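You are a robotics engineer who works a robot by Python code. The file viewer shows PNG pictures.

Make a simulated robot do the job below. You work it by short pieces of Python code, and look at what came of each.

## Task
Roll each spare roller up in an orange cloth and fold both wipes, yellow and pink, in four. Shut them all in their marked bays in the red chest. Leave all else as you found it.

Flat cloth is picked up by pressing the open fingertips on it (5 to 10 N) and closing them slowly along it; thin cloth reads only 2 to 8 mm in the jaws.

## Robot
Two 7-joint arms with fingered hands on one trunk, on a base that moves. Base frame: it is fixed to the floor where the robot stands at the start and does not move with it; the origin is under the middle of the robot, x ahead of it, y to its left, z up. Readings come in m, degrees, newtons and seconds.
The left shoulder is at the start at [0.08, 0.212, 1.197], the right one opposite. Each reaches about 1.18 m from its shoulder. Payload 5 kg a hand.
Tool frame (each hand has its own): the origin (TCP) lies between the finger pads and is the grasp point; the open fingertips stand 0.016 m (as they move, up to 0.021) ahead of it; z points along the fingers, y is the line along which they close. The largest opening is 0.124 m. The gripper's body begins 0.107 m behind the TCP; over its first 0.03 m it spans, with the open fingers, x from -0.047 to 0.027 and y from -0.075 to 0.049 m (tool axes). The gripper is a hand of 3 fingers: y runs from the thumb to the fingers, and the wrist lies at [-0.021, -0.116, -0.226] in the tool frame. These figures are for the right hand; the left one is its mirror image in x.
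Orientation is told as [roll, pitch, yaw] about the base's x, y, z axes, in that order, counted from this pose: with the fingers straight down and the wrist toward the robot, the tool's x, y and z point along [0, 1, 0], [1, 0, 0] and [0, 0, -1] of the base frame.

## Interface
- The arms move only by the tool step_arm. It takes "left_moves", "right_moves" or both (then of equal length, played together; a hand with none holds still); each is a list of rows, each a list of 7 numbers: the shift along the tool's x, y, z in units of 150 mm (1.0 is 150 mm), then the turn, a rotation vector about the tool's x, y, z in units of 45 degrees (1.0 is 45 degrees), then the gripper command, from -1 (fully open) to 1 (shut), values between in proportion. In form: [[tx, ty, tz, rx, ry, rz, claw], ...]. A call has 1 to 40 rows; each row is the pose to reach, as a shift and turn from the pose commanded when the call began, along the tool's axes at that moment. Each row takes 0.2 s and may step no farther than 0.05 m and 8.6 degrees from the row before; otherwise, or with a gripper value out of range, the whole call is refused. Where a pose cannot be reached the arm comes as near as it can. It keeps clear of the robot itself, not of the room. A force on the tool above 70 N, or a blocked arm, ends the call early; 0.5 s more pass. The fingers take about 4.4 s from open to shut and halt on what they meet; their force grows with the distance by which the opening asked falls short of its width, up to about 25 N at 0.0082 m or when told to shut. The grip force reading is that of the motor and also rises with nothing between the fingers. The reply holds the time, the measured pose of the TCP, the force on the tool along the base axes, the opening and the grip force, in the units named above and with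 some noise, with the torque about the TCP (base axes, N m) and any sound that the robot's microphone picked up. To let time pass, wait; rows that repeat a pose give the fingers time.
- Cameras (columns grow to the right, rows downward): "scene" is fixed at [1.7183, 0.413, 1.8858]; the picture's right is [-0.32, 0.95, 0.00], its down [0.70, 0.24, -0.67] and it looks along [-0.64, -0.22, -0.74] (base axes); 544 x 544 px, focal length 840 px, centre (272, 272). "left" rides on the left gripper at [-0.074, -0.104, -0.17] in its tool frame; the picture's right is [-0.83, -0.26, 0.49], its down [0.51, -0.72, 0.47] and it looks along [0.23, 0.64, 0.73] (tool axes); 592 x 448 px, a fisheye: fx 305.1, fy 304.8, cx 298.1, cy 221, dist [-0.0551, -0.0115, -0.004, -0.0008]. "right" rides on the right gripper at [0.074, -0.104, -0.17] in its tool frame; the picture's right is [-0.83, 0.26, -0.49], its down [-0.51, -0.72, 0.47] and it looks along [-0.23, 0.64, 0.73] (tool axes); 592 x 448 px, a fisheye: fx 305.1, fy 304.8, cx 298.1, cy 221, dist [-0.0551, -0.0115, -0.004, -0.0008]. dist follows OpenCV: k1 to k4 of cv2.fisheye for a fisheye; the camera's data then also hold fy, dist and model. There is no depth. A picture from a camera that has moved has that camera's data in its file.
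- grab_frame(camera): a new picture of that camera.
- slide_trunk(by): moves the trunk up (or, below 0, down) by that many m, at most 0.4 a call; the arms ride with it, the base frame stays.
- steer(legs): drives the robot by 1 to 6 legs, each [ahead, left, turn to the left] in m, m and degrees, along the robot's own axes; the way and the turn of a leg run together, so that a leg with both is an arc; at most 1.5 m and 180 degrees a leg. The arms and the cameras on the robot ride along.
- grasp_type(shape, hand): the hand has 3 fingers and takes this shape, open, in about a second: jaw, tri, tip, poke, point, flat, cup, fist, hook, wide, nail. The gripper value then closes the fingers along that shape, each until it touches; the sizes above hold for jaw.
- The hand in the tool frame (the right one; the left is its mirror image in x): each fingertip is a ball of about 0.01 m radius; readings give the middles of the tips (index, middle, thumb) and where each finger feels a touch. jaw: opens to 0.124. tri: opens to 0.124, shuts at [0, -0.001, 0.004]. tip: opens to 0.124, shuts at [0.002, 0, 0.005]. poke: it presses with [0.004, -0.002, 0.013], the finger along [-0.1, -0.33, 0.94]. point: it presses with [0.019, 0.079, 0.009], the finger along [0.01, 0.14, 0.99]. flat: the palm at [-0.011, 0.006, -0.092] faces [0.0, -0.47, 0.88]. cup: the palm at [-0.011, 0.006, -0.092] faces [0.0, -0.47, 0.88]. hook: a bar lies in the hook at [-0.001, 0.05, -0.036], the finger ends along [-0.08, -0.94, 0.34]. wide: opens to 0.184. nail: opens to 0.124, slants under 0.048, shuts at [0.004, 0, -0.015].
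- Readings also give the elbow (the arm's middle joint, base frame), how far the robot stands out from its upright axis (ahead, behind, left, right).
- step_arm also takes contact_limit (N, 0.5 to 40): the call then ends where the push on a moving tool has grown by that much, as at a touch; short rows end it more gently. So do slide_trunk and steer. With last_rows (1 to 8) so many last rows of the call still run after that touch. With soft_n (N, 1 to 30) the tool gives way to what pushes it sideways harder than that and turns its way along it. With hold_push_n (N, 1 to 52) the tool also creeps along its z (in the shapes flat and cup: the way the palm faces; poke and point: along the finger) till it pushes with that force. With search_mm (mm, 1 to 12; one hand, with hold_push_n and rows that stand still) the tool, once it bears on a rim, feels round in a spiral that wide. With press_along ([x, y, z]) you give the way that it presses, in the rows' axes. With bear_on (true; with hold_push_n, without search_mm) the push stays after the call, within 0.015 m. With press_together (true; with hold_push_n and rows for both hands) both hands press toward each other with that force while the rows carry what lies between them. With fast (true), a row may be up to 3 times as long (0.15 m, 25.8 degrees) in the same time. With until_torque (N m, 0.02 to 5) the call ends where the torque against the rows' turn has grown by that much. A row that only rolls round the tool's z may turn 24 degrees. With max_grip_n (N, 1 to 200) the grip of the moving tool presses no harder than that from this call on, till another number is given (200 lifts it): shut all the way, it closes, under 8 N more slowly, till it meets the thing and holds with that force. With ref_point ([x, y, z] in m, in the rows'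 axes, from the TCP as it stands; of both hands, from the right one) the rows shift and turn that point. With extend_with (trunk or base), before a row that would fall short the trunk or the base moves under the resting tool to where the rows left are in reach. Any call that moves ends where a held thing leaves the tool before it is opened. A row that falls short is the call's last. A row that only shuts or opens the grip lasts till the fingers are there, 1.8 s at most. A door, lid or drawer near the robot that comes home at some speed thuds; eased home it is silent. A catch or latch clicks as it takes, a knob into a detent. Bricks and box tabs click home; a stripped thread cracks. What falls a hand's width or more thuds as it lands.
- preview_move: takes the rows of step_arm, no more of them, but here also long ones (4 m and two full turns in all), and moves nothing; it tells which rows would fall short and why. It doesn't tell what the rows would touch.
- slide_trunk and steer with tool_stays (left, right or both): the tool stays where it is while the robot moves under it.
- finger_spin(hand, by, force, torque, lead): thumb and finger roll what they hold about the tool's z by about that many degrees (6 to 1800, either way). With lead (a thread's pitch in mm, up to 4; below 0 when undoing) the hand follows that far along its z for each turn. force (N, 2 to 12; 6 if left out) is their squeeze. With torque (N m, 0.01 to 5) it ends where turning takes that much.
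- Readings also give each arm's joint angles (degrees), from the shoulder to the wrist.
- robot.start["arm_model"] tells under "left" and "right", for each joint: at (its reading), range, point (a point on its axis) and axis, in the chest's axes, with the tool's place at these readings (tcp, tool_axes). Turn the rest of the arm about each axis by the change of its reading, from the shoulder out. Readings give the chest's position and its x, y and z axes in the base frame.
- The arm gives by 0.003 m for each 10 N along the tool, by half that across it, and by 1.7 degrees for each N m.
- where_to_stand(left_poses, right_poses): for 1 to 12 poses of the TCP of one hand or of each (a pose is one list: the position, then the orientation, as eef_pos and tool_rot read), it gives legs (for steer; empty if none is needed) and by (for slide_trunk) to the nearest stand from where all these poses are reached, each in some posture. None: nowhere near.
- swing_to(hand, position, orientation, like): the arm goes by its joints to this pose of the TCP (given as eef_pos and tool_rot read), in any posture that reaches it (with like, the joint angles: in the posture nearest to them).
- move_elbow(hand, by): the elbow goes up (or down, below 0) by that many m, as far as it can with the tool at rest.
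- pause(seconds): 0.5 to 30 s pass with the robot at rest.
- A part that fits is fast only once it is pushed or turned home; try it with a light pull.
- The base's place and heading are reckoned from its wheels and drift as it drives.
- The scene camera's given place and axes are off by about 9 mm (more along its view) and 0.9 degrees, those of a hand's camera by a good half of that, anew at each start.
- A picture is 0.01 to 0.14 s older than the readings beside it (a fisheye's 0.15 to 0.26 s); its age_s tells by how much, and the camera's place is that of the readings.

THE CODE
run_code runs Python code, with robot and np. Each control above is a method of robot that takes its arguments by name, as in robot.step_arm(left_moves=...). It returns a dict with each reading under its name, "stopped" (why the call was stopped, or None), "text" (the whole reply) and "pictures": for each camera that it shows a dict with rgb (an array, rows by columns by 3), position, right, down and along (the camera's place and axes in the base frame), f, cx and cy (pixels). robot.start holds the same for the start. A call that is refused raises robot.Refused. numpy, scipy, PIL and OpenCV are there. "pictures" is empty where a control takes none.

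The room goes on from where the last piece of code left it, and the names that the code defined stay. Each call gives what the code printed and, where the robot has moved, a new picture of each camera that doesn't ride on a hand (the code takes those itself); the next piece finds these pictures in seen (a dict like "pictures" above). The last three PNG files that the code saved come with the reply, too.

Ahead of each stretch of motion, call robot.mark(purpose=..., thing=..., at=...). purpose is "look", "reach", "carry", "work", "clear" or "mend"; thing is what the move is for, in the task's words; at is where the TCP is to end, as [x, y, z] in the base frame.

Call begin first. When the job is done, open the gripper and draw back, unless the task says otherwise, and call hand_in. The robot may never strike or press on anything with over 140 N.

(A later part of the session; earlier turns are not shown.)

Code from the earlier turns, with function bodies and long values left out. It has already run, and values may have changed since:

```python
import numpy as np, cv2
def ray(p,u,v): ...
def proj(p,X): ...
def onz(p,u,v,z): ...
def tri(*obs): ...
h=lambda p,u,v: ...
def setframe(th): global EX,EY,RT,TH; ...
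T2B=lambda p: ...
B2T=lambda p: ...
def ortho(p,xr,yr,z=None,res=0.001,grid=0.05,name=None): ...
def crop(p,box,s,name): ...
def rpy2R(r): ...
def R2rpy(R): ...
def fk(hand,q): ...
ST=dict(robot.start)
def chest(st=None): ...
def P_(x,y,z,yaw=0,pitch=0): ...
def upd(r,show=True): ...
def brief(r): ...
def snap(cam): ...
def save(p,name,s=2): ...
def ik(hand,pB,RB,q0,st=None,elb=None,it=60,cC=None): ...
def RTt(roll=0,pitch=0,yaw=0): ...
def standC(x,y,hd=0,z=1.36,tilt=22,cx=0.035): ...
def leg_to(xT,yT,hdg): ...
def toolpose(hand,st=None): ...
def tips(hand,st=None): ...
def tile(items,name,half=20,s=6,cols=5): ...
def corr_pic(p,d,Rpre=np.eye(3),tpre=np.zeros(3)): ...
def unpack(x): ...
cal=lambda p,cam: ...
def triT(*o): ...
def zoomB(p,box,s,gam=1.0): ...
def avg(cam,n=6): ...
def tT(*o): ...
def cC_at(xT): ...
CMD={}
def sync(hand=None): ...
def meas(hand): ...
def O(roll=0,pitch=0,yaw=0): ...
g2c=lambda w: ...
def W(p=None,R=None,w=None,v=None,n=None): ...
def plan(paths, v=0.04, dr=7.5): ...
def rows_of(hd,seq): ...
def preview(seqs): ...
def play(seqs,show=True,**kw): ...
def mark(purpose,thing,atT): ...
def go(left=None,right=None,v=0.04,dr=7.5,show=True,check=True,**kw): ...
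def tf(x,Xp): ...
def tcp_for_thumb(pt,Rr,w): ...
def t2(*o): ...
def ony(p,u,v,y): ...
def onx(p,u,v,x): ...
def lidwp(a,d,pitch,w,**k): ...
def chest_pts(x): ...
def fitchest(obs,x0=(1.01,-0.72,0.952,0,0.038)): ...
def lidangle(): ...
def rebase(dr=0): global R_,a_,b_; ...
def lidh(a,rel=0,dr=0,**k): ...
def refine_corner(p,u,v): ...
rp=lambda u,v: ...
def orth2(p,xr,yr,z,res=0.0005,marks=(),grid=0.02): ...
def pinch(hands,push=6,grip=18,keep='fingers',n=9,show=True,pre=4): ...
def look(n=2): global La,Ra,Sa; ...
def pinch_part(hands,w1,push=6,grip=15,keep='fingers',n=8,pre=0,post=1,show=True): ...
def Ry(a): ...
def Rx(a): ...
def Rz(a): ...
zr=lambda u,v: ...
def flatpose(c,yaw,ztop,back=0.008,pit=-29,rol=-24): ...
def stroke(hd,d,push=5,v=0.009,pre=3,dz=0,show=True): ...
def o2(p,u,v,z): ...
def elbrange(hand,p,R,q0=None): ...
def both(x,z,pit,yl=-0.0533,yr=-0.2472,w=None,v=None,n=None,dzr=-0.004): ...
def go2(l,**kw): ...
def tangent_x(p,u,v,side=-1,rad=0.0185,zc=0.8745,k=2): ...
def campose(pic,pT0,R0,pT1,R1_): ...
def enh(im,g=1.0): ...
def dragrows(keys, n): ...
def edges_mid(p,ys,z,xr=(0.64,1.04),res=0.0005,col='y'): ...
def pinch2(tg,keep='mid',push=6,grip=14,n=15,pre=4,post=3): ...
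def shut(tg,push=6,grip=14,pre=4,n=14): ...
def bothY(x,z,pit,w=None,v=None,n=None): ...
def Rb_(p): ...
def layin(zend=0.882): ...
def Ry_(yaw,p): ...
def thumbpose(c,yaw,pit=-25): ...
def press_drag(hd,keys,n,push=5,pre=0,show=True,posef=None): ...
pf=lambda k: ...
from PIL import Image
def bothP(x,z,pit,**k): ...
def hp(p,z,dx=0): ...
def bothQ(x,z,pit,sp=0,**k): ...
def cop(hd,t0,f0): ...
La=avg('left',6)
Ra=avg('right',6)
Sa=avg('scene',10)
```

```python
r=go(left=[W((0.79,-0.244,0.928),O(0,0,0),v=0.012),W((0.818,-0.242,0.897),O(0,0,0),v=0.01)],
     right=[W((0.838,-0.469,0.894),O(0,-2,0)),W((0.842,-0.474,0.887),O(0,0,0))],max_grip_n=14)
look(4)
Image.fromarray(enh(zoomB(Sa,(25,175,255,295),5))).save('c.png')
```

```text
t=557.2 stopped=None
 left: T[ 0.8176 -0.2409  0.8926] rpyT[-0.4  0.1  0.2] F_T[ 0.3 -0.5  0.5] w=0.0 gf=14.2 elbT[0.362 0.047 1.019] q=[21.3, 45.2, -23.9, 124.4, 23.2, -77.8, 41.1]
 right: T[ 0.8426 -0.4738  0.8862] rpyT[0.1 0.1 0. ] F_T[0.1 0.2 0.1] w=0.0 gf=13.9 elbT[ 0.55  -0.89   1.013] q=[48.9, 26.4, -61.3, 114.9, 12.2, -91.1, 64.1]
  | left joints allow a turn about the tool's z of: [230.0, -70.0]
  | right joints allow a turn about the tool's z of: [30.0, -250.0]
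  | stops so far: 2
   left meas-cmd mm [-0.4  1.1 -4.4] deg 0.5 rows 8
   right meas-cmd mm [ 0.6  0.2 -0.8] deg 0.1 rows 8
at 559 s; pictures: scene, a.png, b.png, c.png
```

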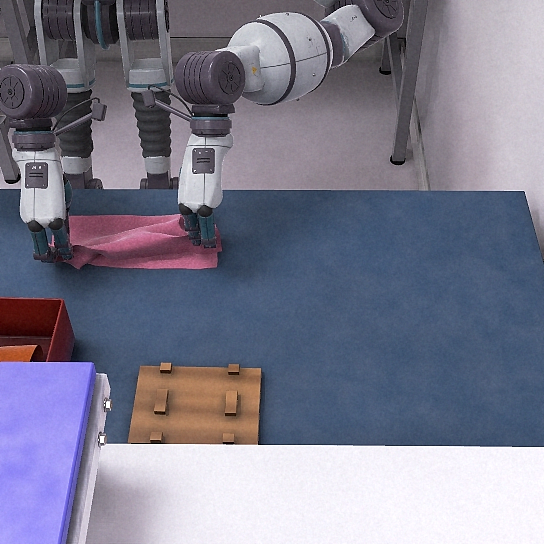

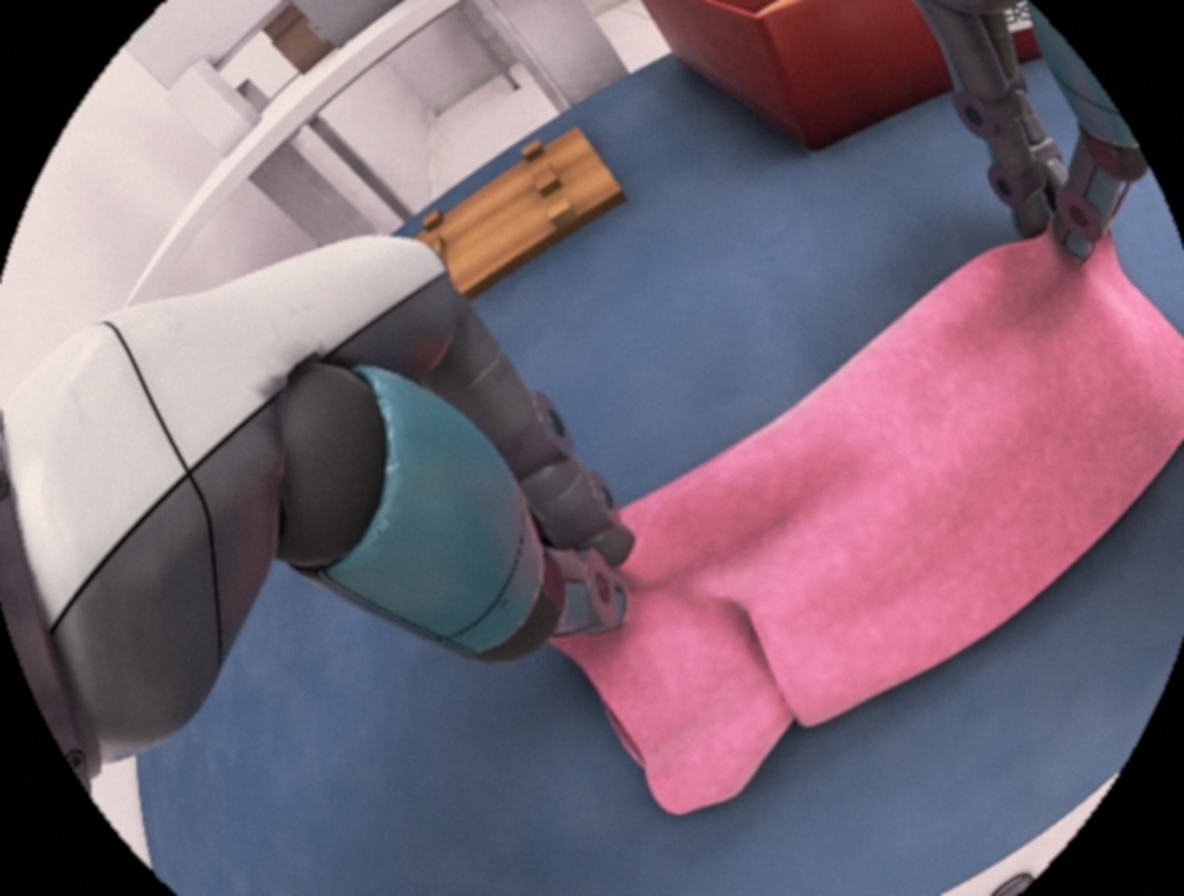

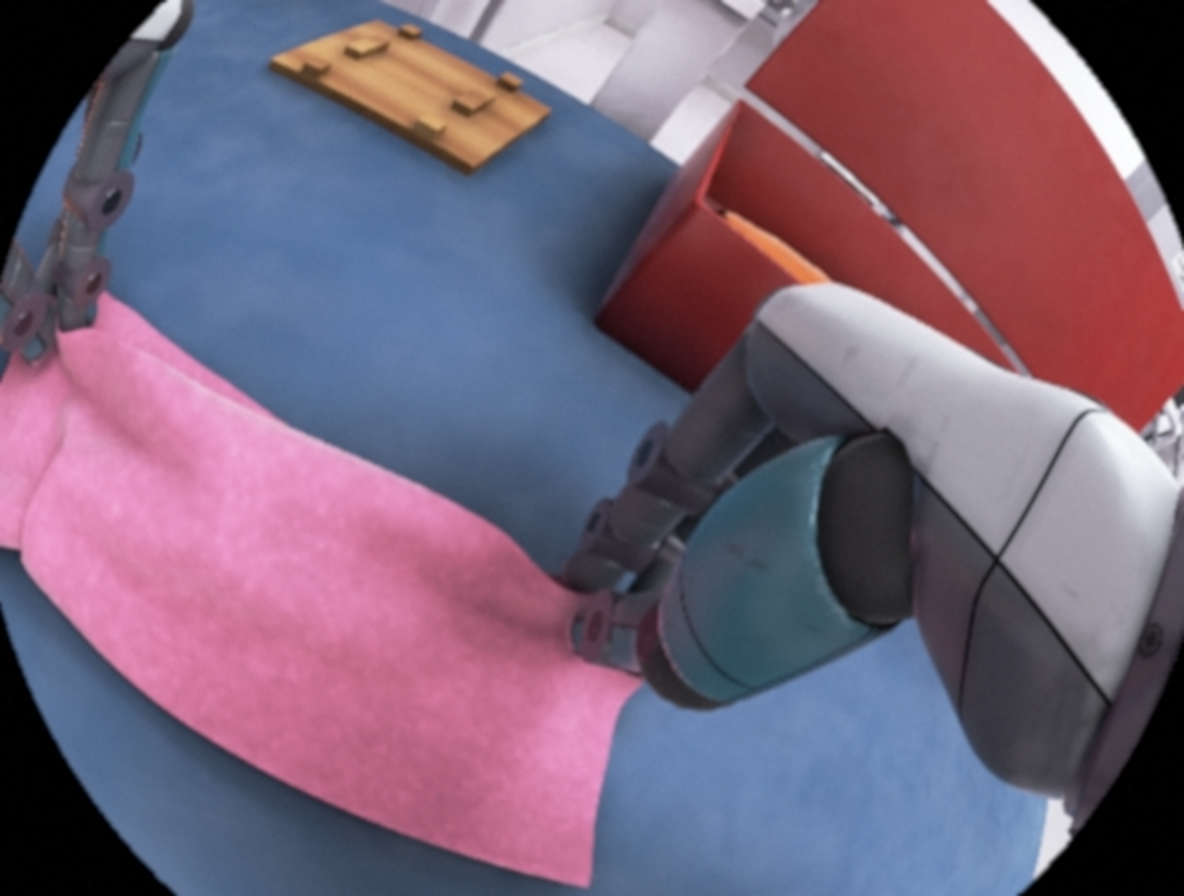

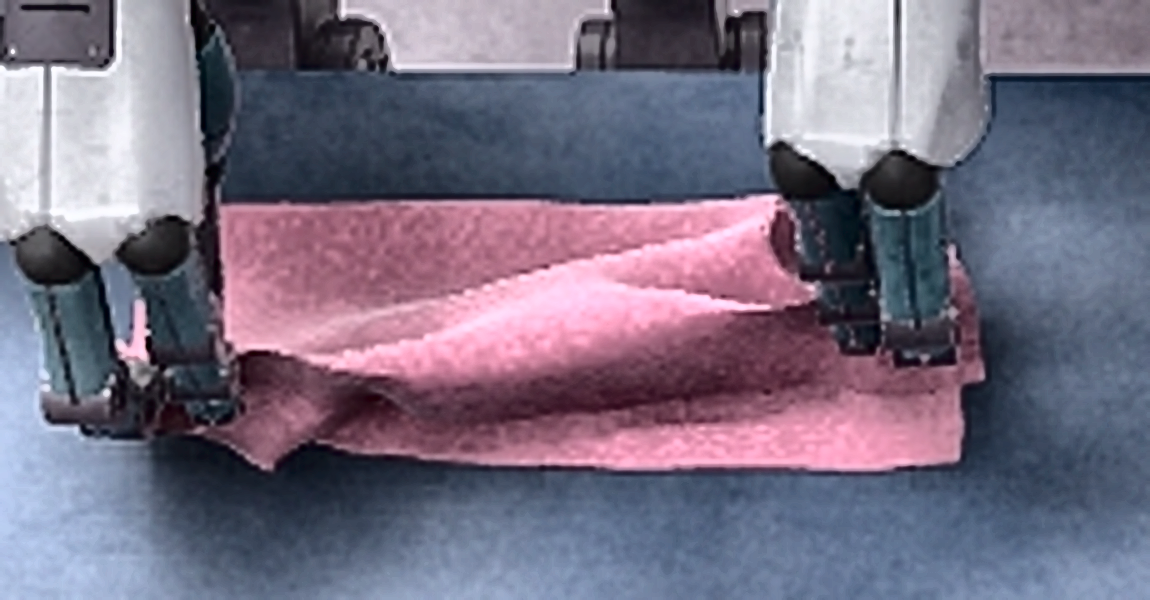

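```python
La=avg('left',6);Ra=avg('right',6);Sa=avg('scene',10)
Image.fromarray(enh(orth2(Sa,(0.66,0.90),(-0.54,-0.16),0.858,res=0.0004))).save('c.png')
Image.fromarray(enh(orth2(La,(0.66,0.90),(-0.54,-0.16),0.858,res=0.0004))).save('a.png')
Image.fromarray(enh(zoomB(Sa,(170,205,240,280),12))).save('b.png')
for z in(0.86,0.87,0.88):print(np.round(B2T(onz(Sa,25+983/5,175+380/5,z)),3))
```

```text
[ 0.818 -0.209  0.86 ]
[ 0.828 -0.208  0.87 ]
[ 0.837 -0.207  0.88 ]
at 559 s; pictures: c.png, a.png, b.png
```

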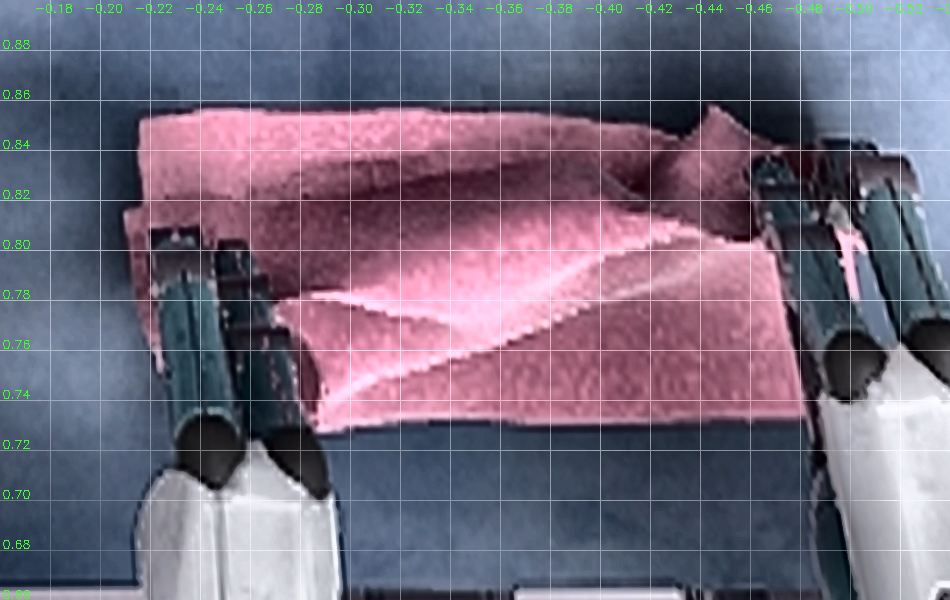

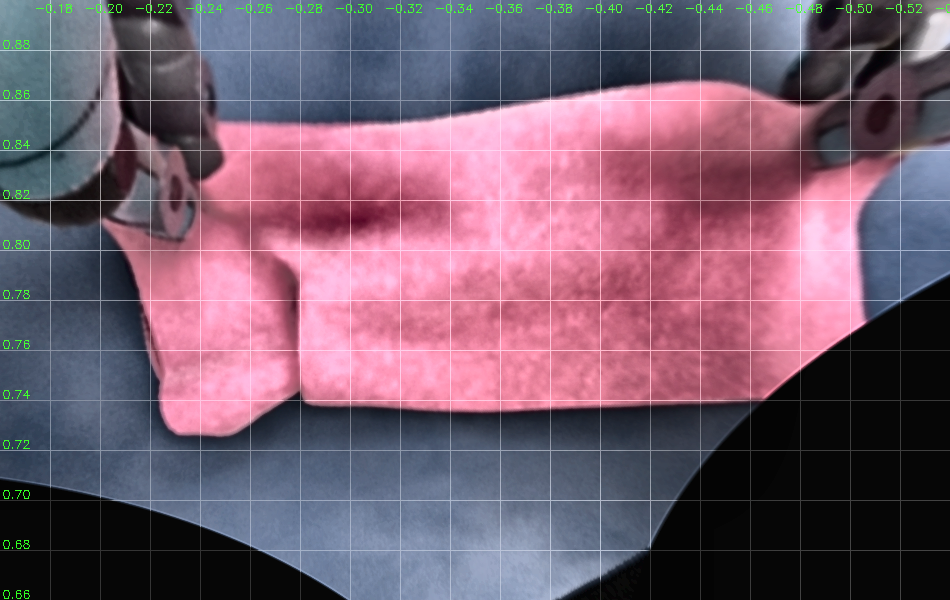

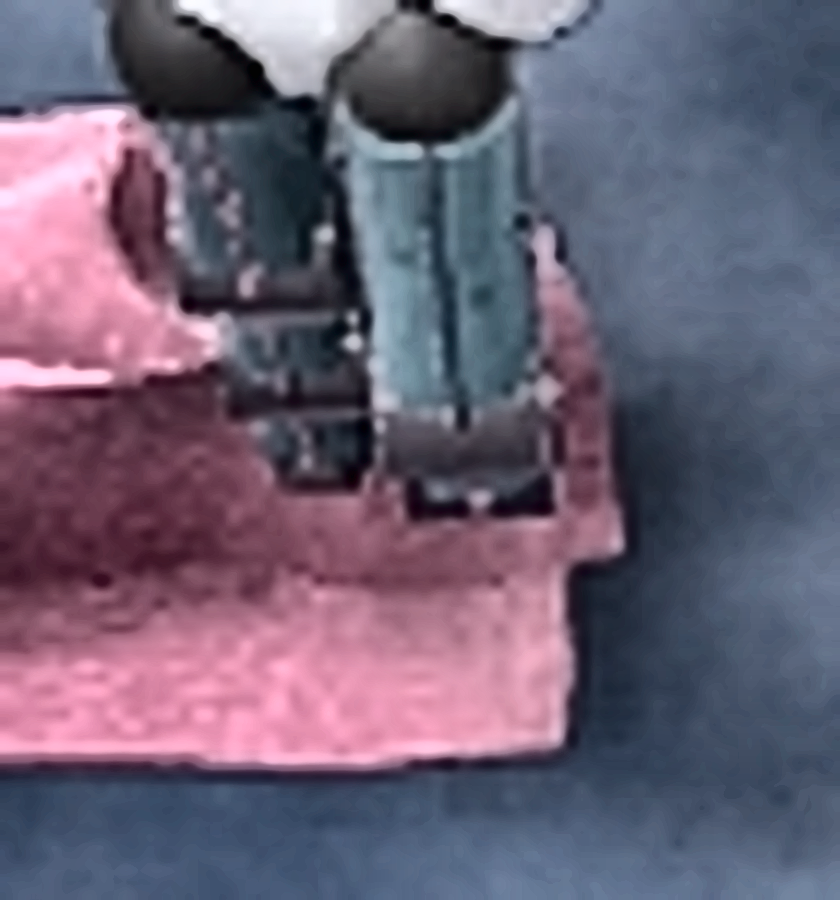

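```python
sync()
mark('work','pink wipe',(0.816,-0.245,0.87))
r=go(left=[W((0.808,-0.244,0.8765),O(0,0.5,0),v=0.006)],max_grip_n=14)
t0=np.array(ST['left_wrist_torque']);f0=np.array(ST['left_ft_force'])
p,R0=CMD['left']
seq=[(p,R0,0.0)]*4+[(p+np.array([0.009,-0.001,0])*f,R0,0.04*f) for f in np.linspace(0,1,9)[1:]]
seq+= [seq[-1]]*2
r=play({'left':seq},True,hold_push_n=3)
print(cop('left',t0,f0),ST['left_fingertips'])
look(4)
Image.fromarray(enh(orth2(Sa,(0.66,0.90),(-0.54,-0.16),0.858,res=0.0004))).save('c.png')
```

```text
t=559.8 stopped=None
 left: T[ 0.8073 -0.2445  0.8772] rpyT[ 0.1  0.6 -0.3] F_T[ 0.1 -0.3  1.1] w=0.0 gf=13.9 elbT[0.354 0.047 1.016] q=[19.8, 45.0, -24.6, 124.4, 21.8, -77.0, 41.1]
 right: T[ 0.8425 -0.4737  0.8863] rpyT[0.1 0.1 0. ] F_T[0.  0.1 0. ] w=0.0 gf=13.9 elbT[ 0.55  -0.89   1.013] q=[48.9, 26.4, -61.3, 114.9, 12.2, -91.1, 64.1]
  | left joints allow a turn about the tool's z of: [230.0, -60.0]
  | stops so far: 2
   left meas-cmd mm [-0.7 -0.5  0.7] deg 0.3 rows 4
t=563.0 stopped=None
 left: T[ 0.8161 -0.2449  0.8776] rpyT[ 0.1  0.6 -0.2] F_T[-0.1 -0.4  0.6] w=0.039 gf=0.1 elbT[0.361 0.043 1.014] q=[20.9, 44.4, -24.9, 123.3, 22.0, -77.1, 40.6]
 right: T[ 0.8425 -0.4738  0.8863] rpyT[0.1 0.1 0. ] F_T[0. 0. 0.] w=0.0 gf=14.1 elbT[ 0.55  -0.89   1.013] q=[48.9, 26.4, -61.3, 114.9, 12.2, -91.1, 64.1]
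  | left_mean force: [0.0, -0.28, 0.65]
  | right_mean force: [0.06, 0.04, 0.04]
  | left joints allow a turn about the tool's z of: [230.0, -60.0]
  | stops so far: 2
   left meas-cmd mm [0. 0. 0.] deg 0.0 rows 14
(array([-0.2, -0. , -0.5]), np.float64(-0.146), np.float64(0.0203)) [[-0.008, 0.0292, 0.005], [0.0158, 0.0298, 0.0052], [0.001, -0.0312, 0.0041]]
at 563 s; pictures: scene, a.png, b.png, c.png
```

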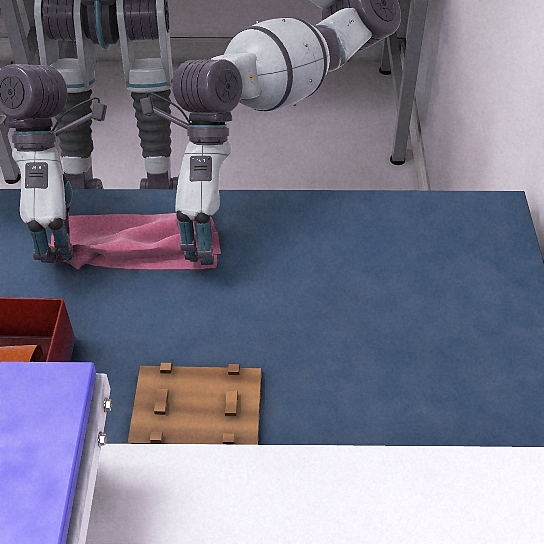

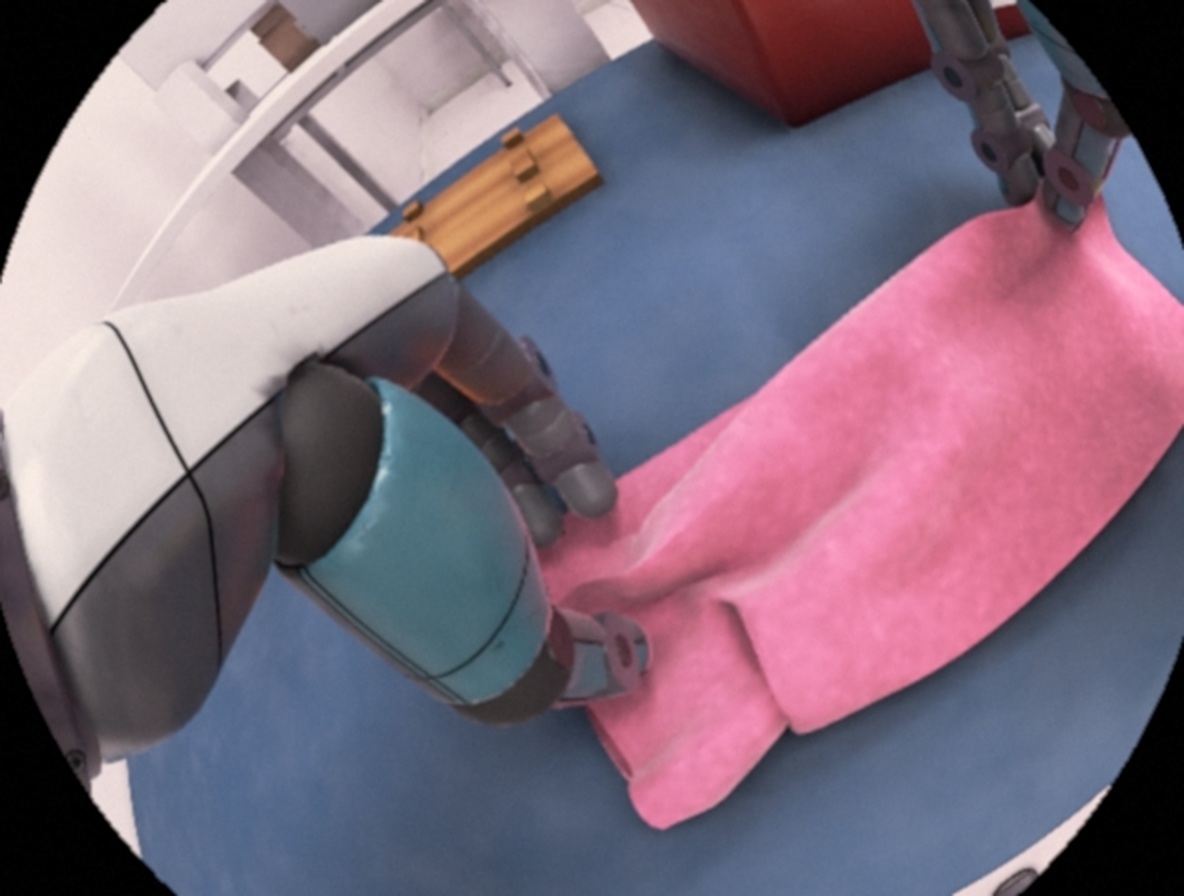

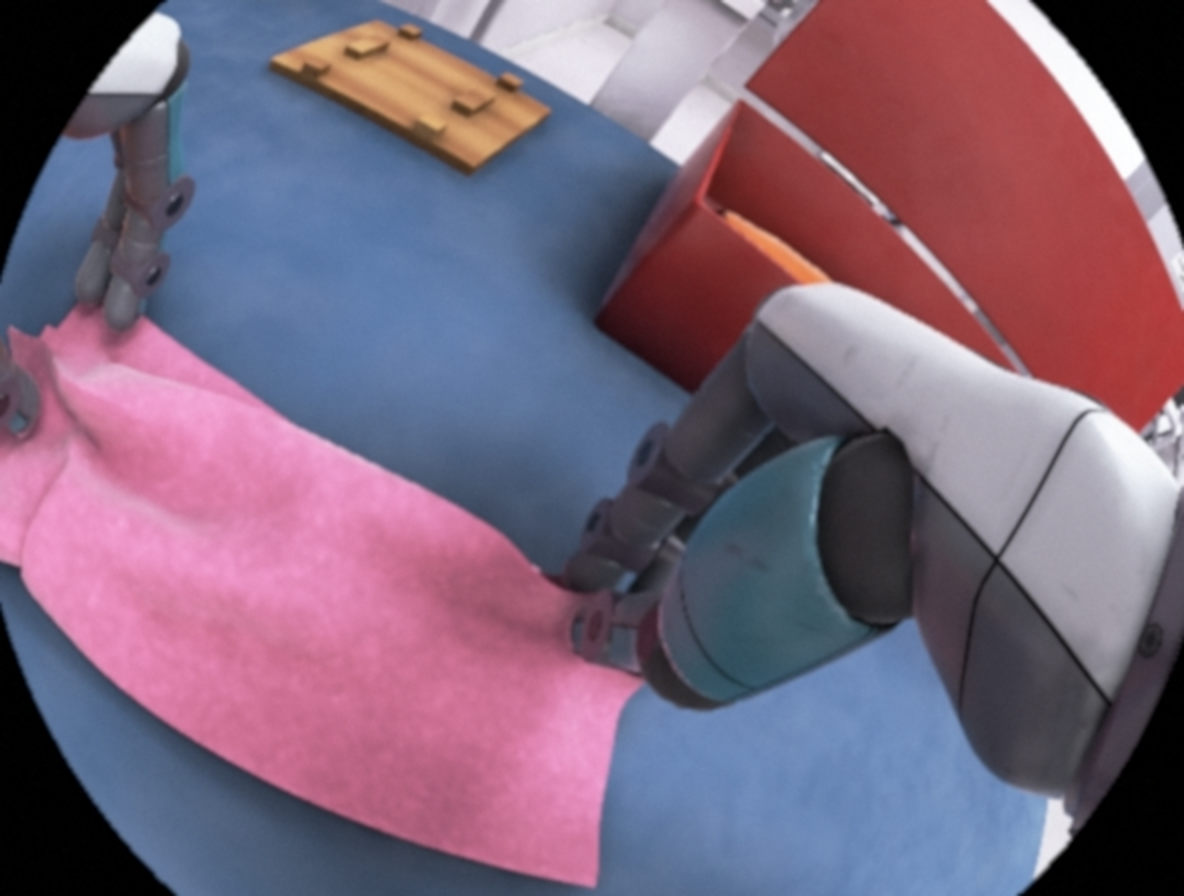

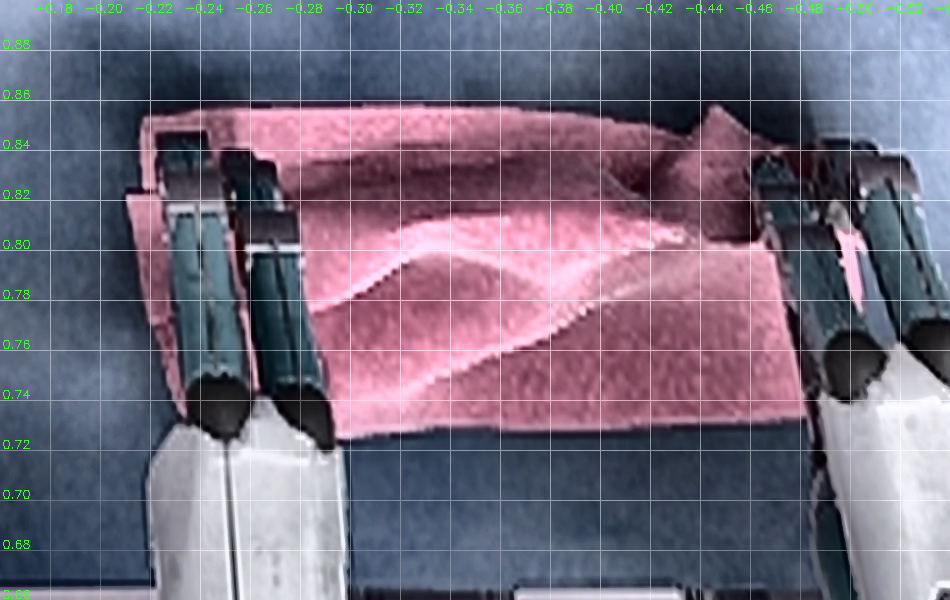

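```python
sync('left')
t0=np.array(ST['left_wrist_torque']);f0=np.array(ST['left_ft_force'])
p=CMD['left'][0]+[0.001,0,-0.003]
r=play({'left':[(p,O(0,0.8,0),0.039)]*7},True,hold_push_n=8)
print(cop('left',t0,f0),ST['left_fingertips'])
```

```text
t=565.0 stopped=None
 left: T[ 0.8179 -0.2454  0.8685] rpyT[0.1 0.1 0.3] F_T[0.6 0.2 8.2] w=0.0375 gf=0.0 elbT[0.358 0.039 1.01 ] q=[20.4, 43.9, -25.2, 122.6, 20.6, -76.1, 40.9]
 right: T[ 0.8421 -0.4739  0.8863] rpyT[0.1 0.1 0. ] F_T[0.  0.1 0. ] w=0.0 gf=14.2 elbT[ 0.55  -0.89   1.013] q=[48.8, 26.4, -61.3, 114.9, 12.2, -91.0, 64.1]
  | left_mean force: [0.36, -0.09, 6.38]
  | left_touch: [[-0.0137, 0.0302, 0.017], -, -]
  | right_mean force: [0.05, 0.07, -0.02]
  | left joints allow a turn about the tool's z of: [230.0, -60.0]
  | stops so far: 2
   left meas-cmd mm [0. 0. 0.] deg 0.0 rows 7
(array([0.7, 0.6, 7.6]), np.float64(0.0191), np.float64(-0.0018)) [[-0.0086, 0.0291, 0.0051], [0.0145, 0.0286, 0.0045], [0.0004, -0.0299, 0.0039]]
at 565 s; pictures: scene
```

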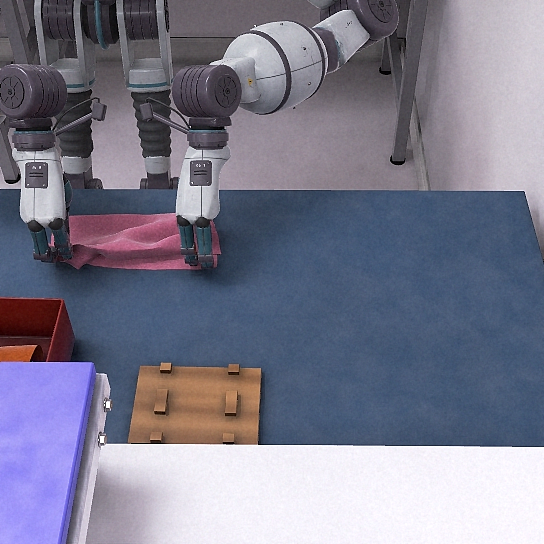

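```python
p,R0=CMD['left']
seq=[(p,Ry(-0.35)@R0,0.039)]*2+[(p,Ry(-0.35+0.7*min(1,(i+1)/7))@R0,0.0) for i in range(11)]
r=play({'left':seq},True,hold_push_n=8,max_grip_n=14)
print(cop('left',t0,f0),ST['left_fingertips'])
look(3)
Image.fromarray(enh(zoomB(Sa,(25,175,255,295),5))).save('c.png')
```

```text
t=567.7 stopped=None
 left: T[ 0.8178 -0.2451  0.869 ] rpyT[0.1 0.9 0.3] F_T[ 0.7 -0.1  6.7] w=0.0 gf=14.0 elbT[0.361 0.039 1.011] q=[20.8, 43.9, -25.2, 122.3, 21.5, -76.8, 40.7]
 right: T[ 0.842  -0.4741  0.8866] rpyT[0.1 0.1 0. ] F_T[ 0.2  0.  -0.1] w=0.0 gf=13.9 elbT[ 0.55  -0.89   1.013] q=[48.8, 26.5, -61.3, 114.9, 12.2, -91.1, 64.1]
  | left_mean force: [1.19, 0.02, 8.78]
  | right_mean force: [0.18, 0.08, -0.03]
  | left joints allow a turn about the tool's z of: [230.0, -60.0]
  | stops so far: 2
   left meas-cmd mm [0. 0. 0.] deg 0.0 rows 13
(array([0.8, 0.3, 6.1]), np.float64(-0.013), np.float64(0.0079)) [[-0.0104, 0.0042, 0.0058], [0.0146, 0.0061, 0.0063], [0.0002, -0.014, 0.0049]]
at 568 s; pictures: scene, a.png, b.png, c.png
```

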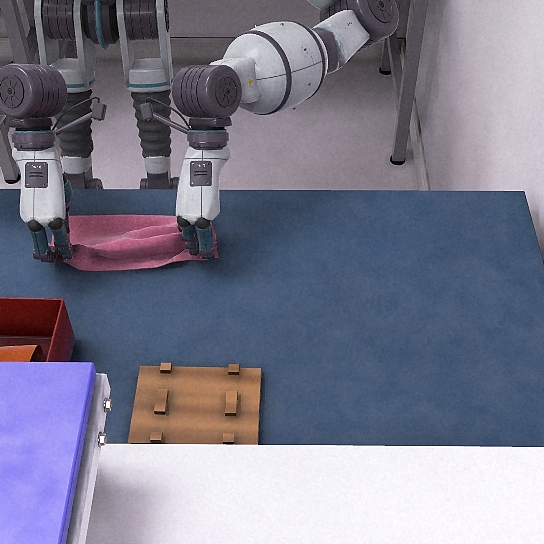

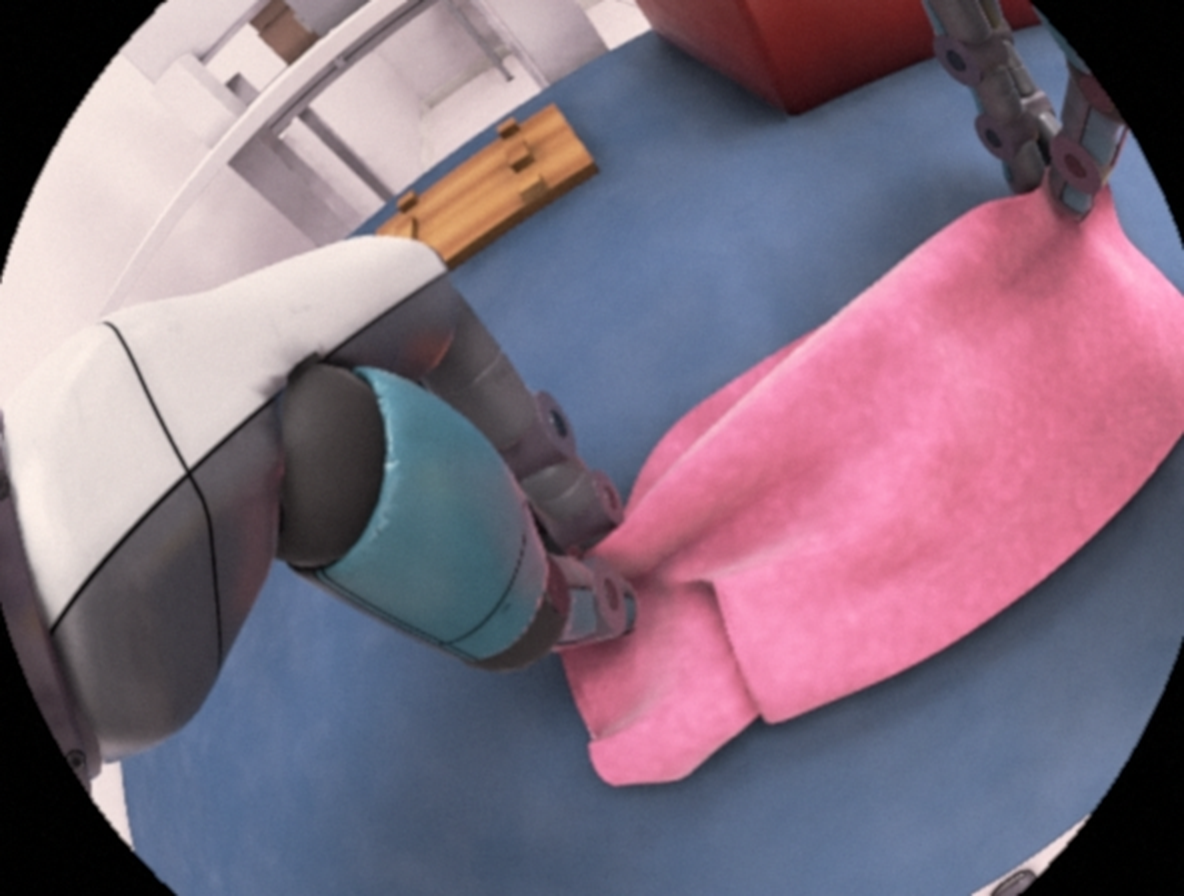

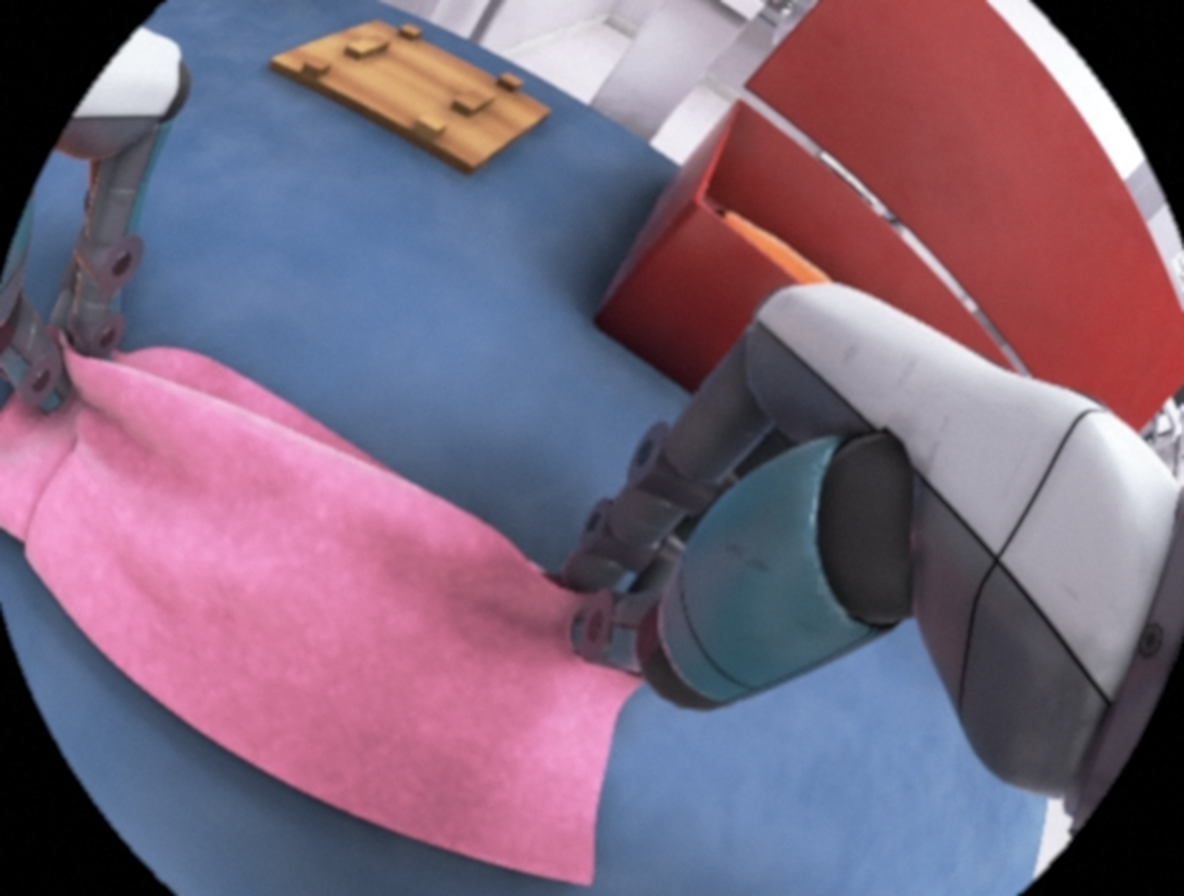

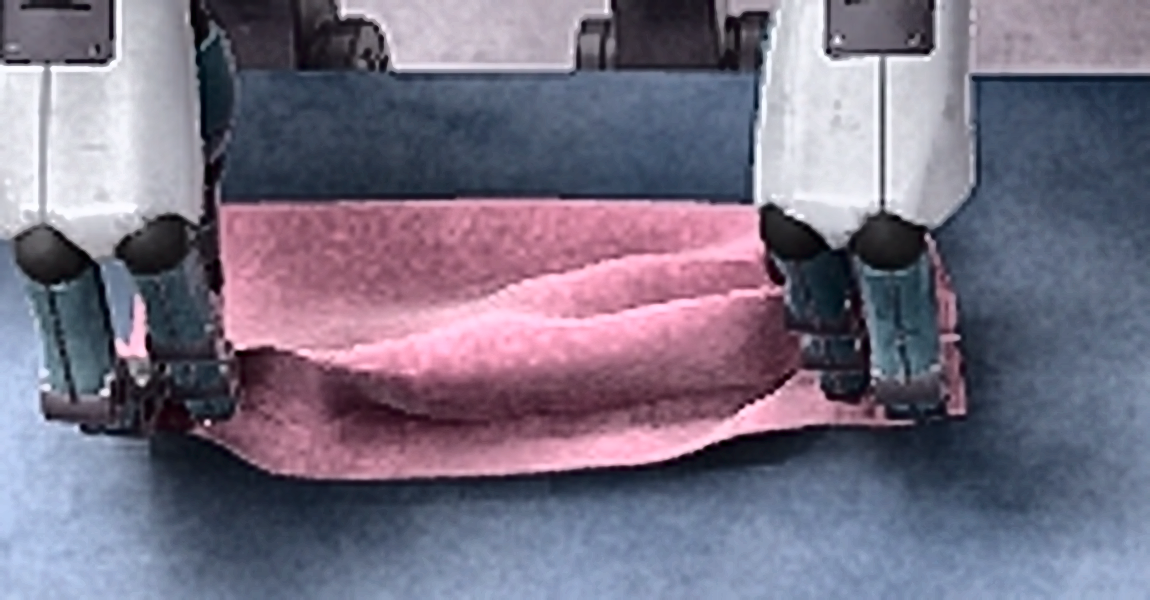

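```python
sync()
pl=CMD['left'][0];pr=CMD['right'][0]
mark('work','pink wipe',(0.80,-0.36,1.0))
r=go(left=[W(pl+[0,0,0.012],None,v=0.006),W((0.816,-0.243,0.91),O(0,0,0),v=0.012),W((0.80,-0.2405,1.0),O(0,-4,0),v=0.018)],
     right=[W(pr+[-0.002,0,0.002],None),W((0.83,-0.475,0.907),O(0,0,0)),W((0.801,-0.4755,0.996),O(0,-4,0),v=0.018)],max_grip_n=14)
look(4)
Image.fromarray(enh(zoomB(Sa,(5,145,255,275),5))).save('c.png')
```

```text
t=570.3 stopped=None
 left: T[ 0.8001 -0.2407  0.9962] rpyT[ 0.1 -3.9 -0.1] F_T[ 0.  -0.5  0.5] w=0.0 gf=14.6 elbT[0.376 0.066 1.043] q=[24.1, 47.9, -19.2, 134.2, 27.0, -86.0, 42.6]
 right: T[ 0.8008 -0.4751  0.9957] rpyT[ 0.1 -3.6 -0. ] F_T[ 0.4 -0.1 -0.5] w=0.0 gf=14.3 elbT[ 0.574 -0.891  1.035] q=[52.7, 26.5, -59.4, 127.6, 13.6, -103.9, 65.4]
  | left joints allow a turn about the tool's z of: [240.0, -40.0]
  | right joints allow a turn about the tool's z of: [20.0, -260.0]
  | stops so far: 2
   left meas-cmd mm [ 0.1 -0.2 -3.8] deg 0.2 rows 10
   right meas-cmd mm [-0.2  0.4 -0.3] deg 0.4 rows 10
at 571 s; pictures: scene, a.png, b.png, c.png
```

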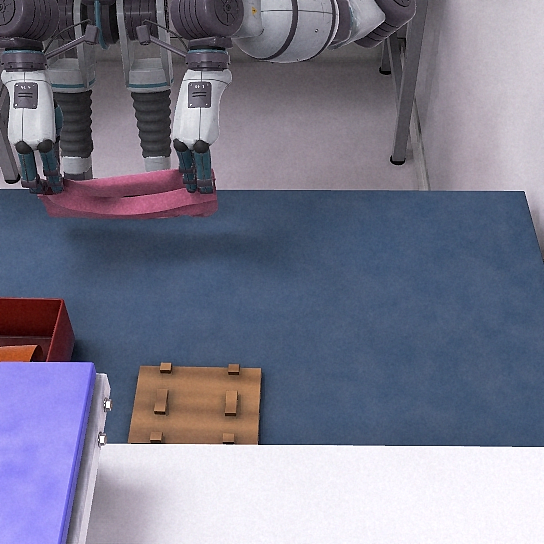

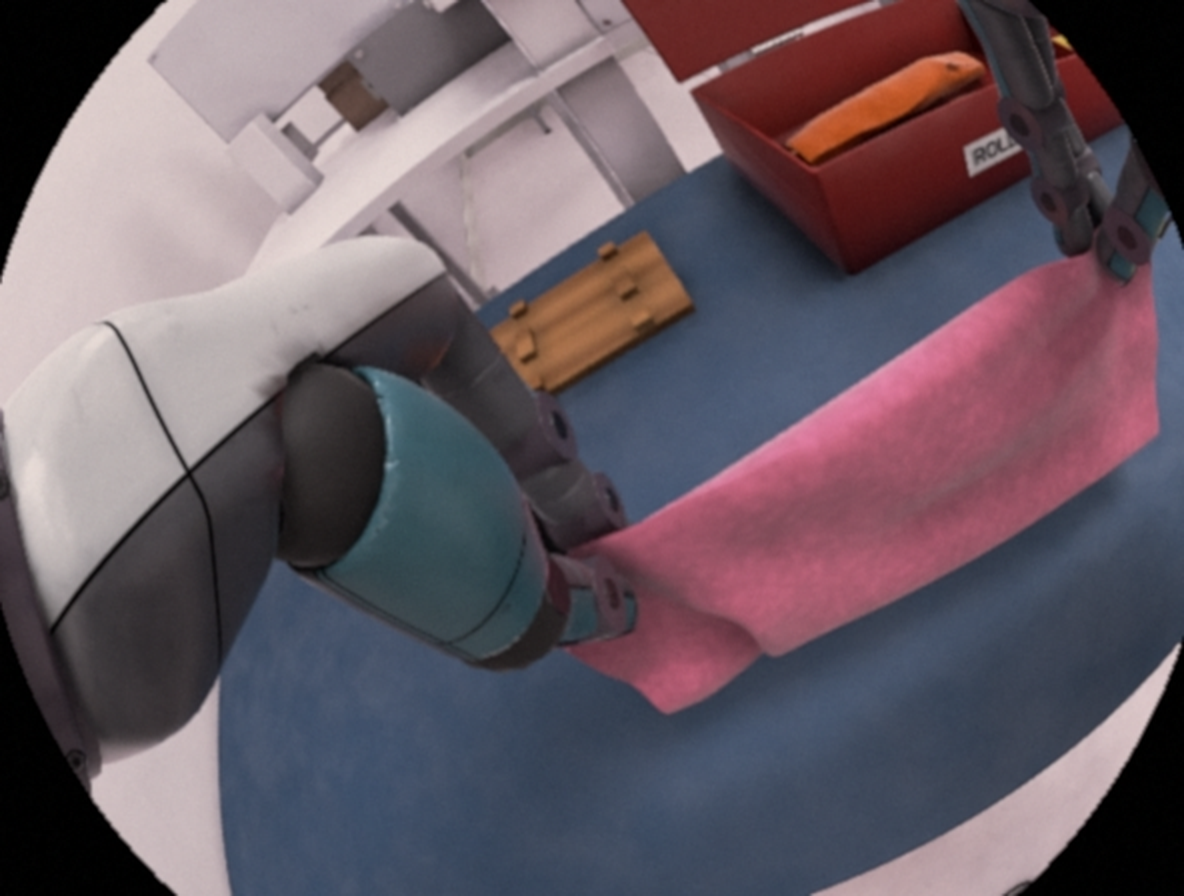

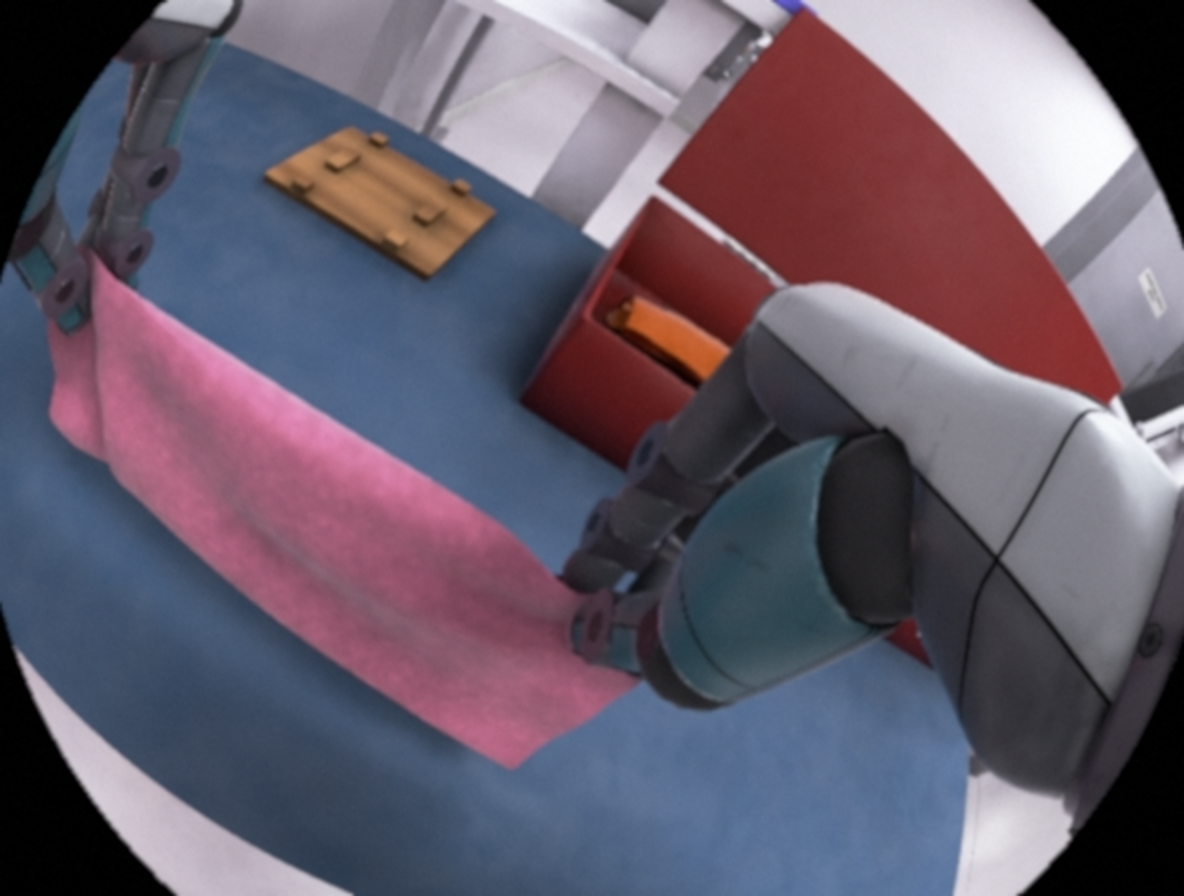

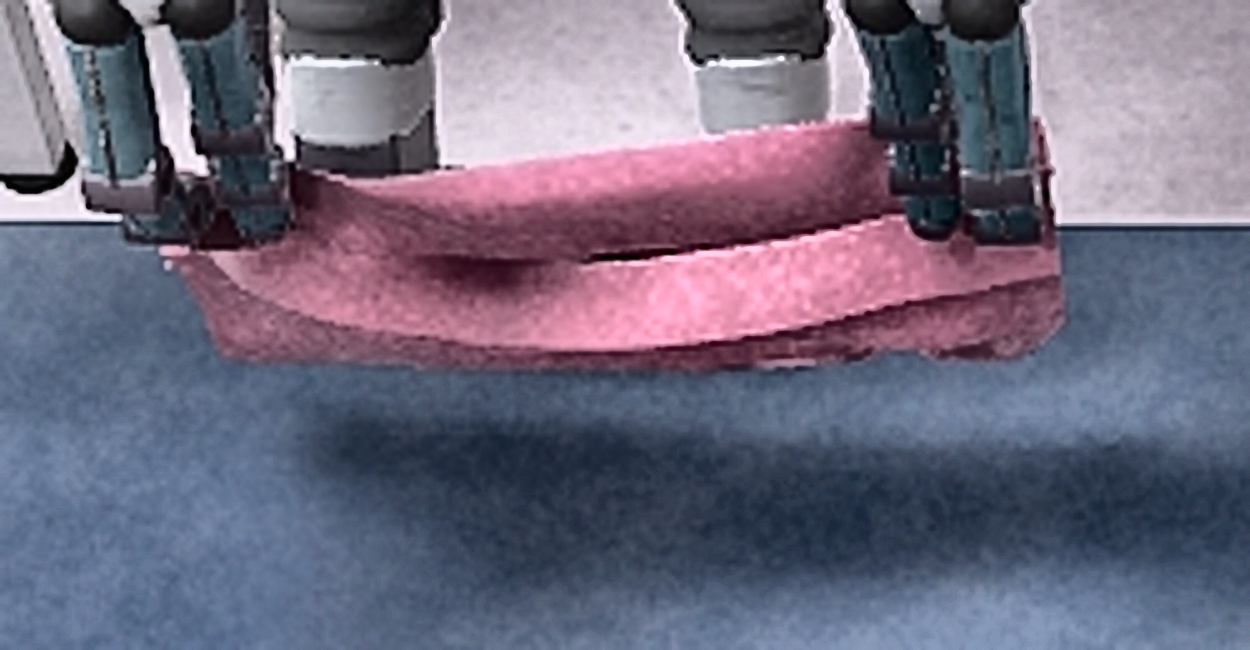

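```python
La=avg('left',8);Ra=avg('right',8);Sa=avg('scene',12)
print(t2((La,1158,432),(Ra,513,769)),t2((La,668,713),(Ra,50,418)),t2((La,772,656),(Ra,118,480)))
Image.fromarray(enh(zoomB(Sa,(130,160,230,230),12))).save('c.png')
Image.fromarray(enh(zoomB(La,(260,220,460,380),6))).save('a.png')
Image.fromarray(enh(zoomB(Ra,(0,100,160,300),5))).save('b.png')
```

```text
(array([ 0.7513, -0.5014,  0.8889]), [0.0008, 0.0008]) (array([ 0.7645, -0.2208,  0.9103]), [0.001, 0.001]) (array([ 0.7719, -0.2702,  0.8954]), [0.002, 0.002])
at 571 s; pictures: c.png, a.png, b.png
```

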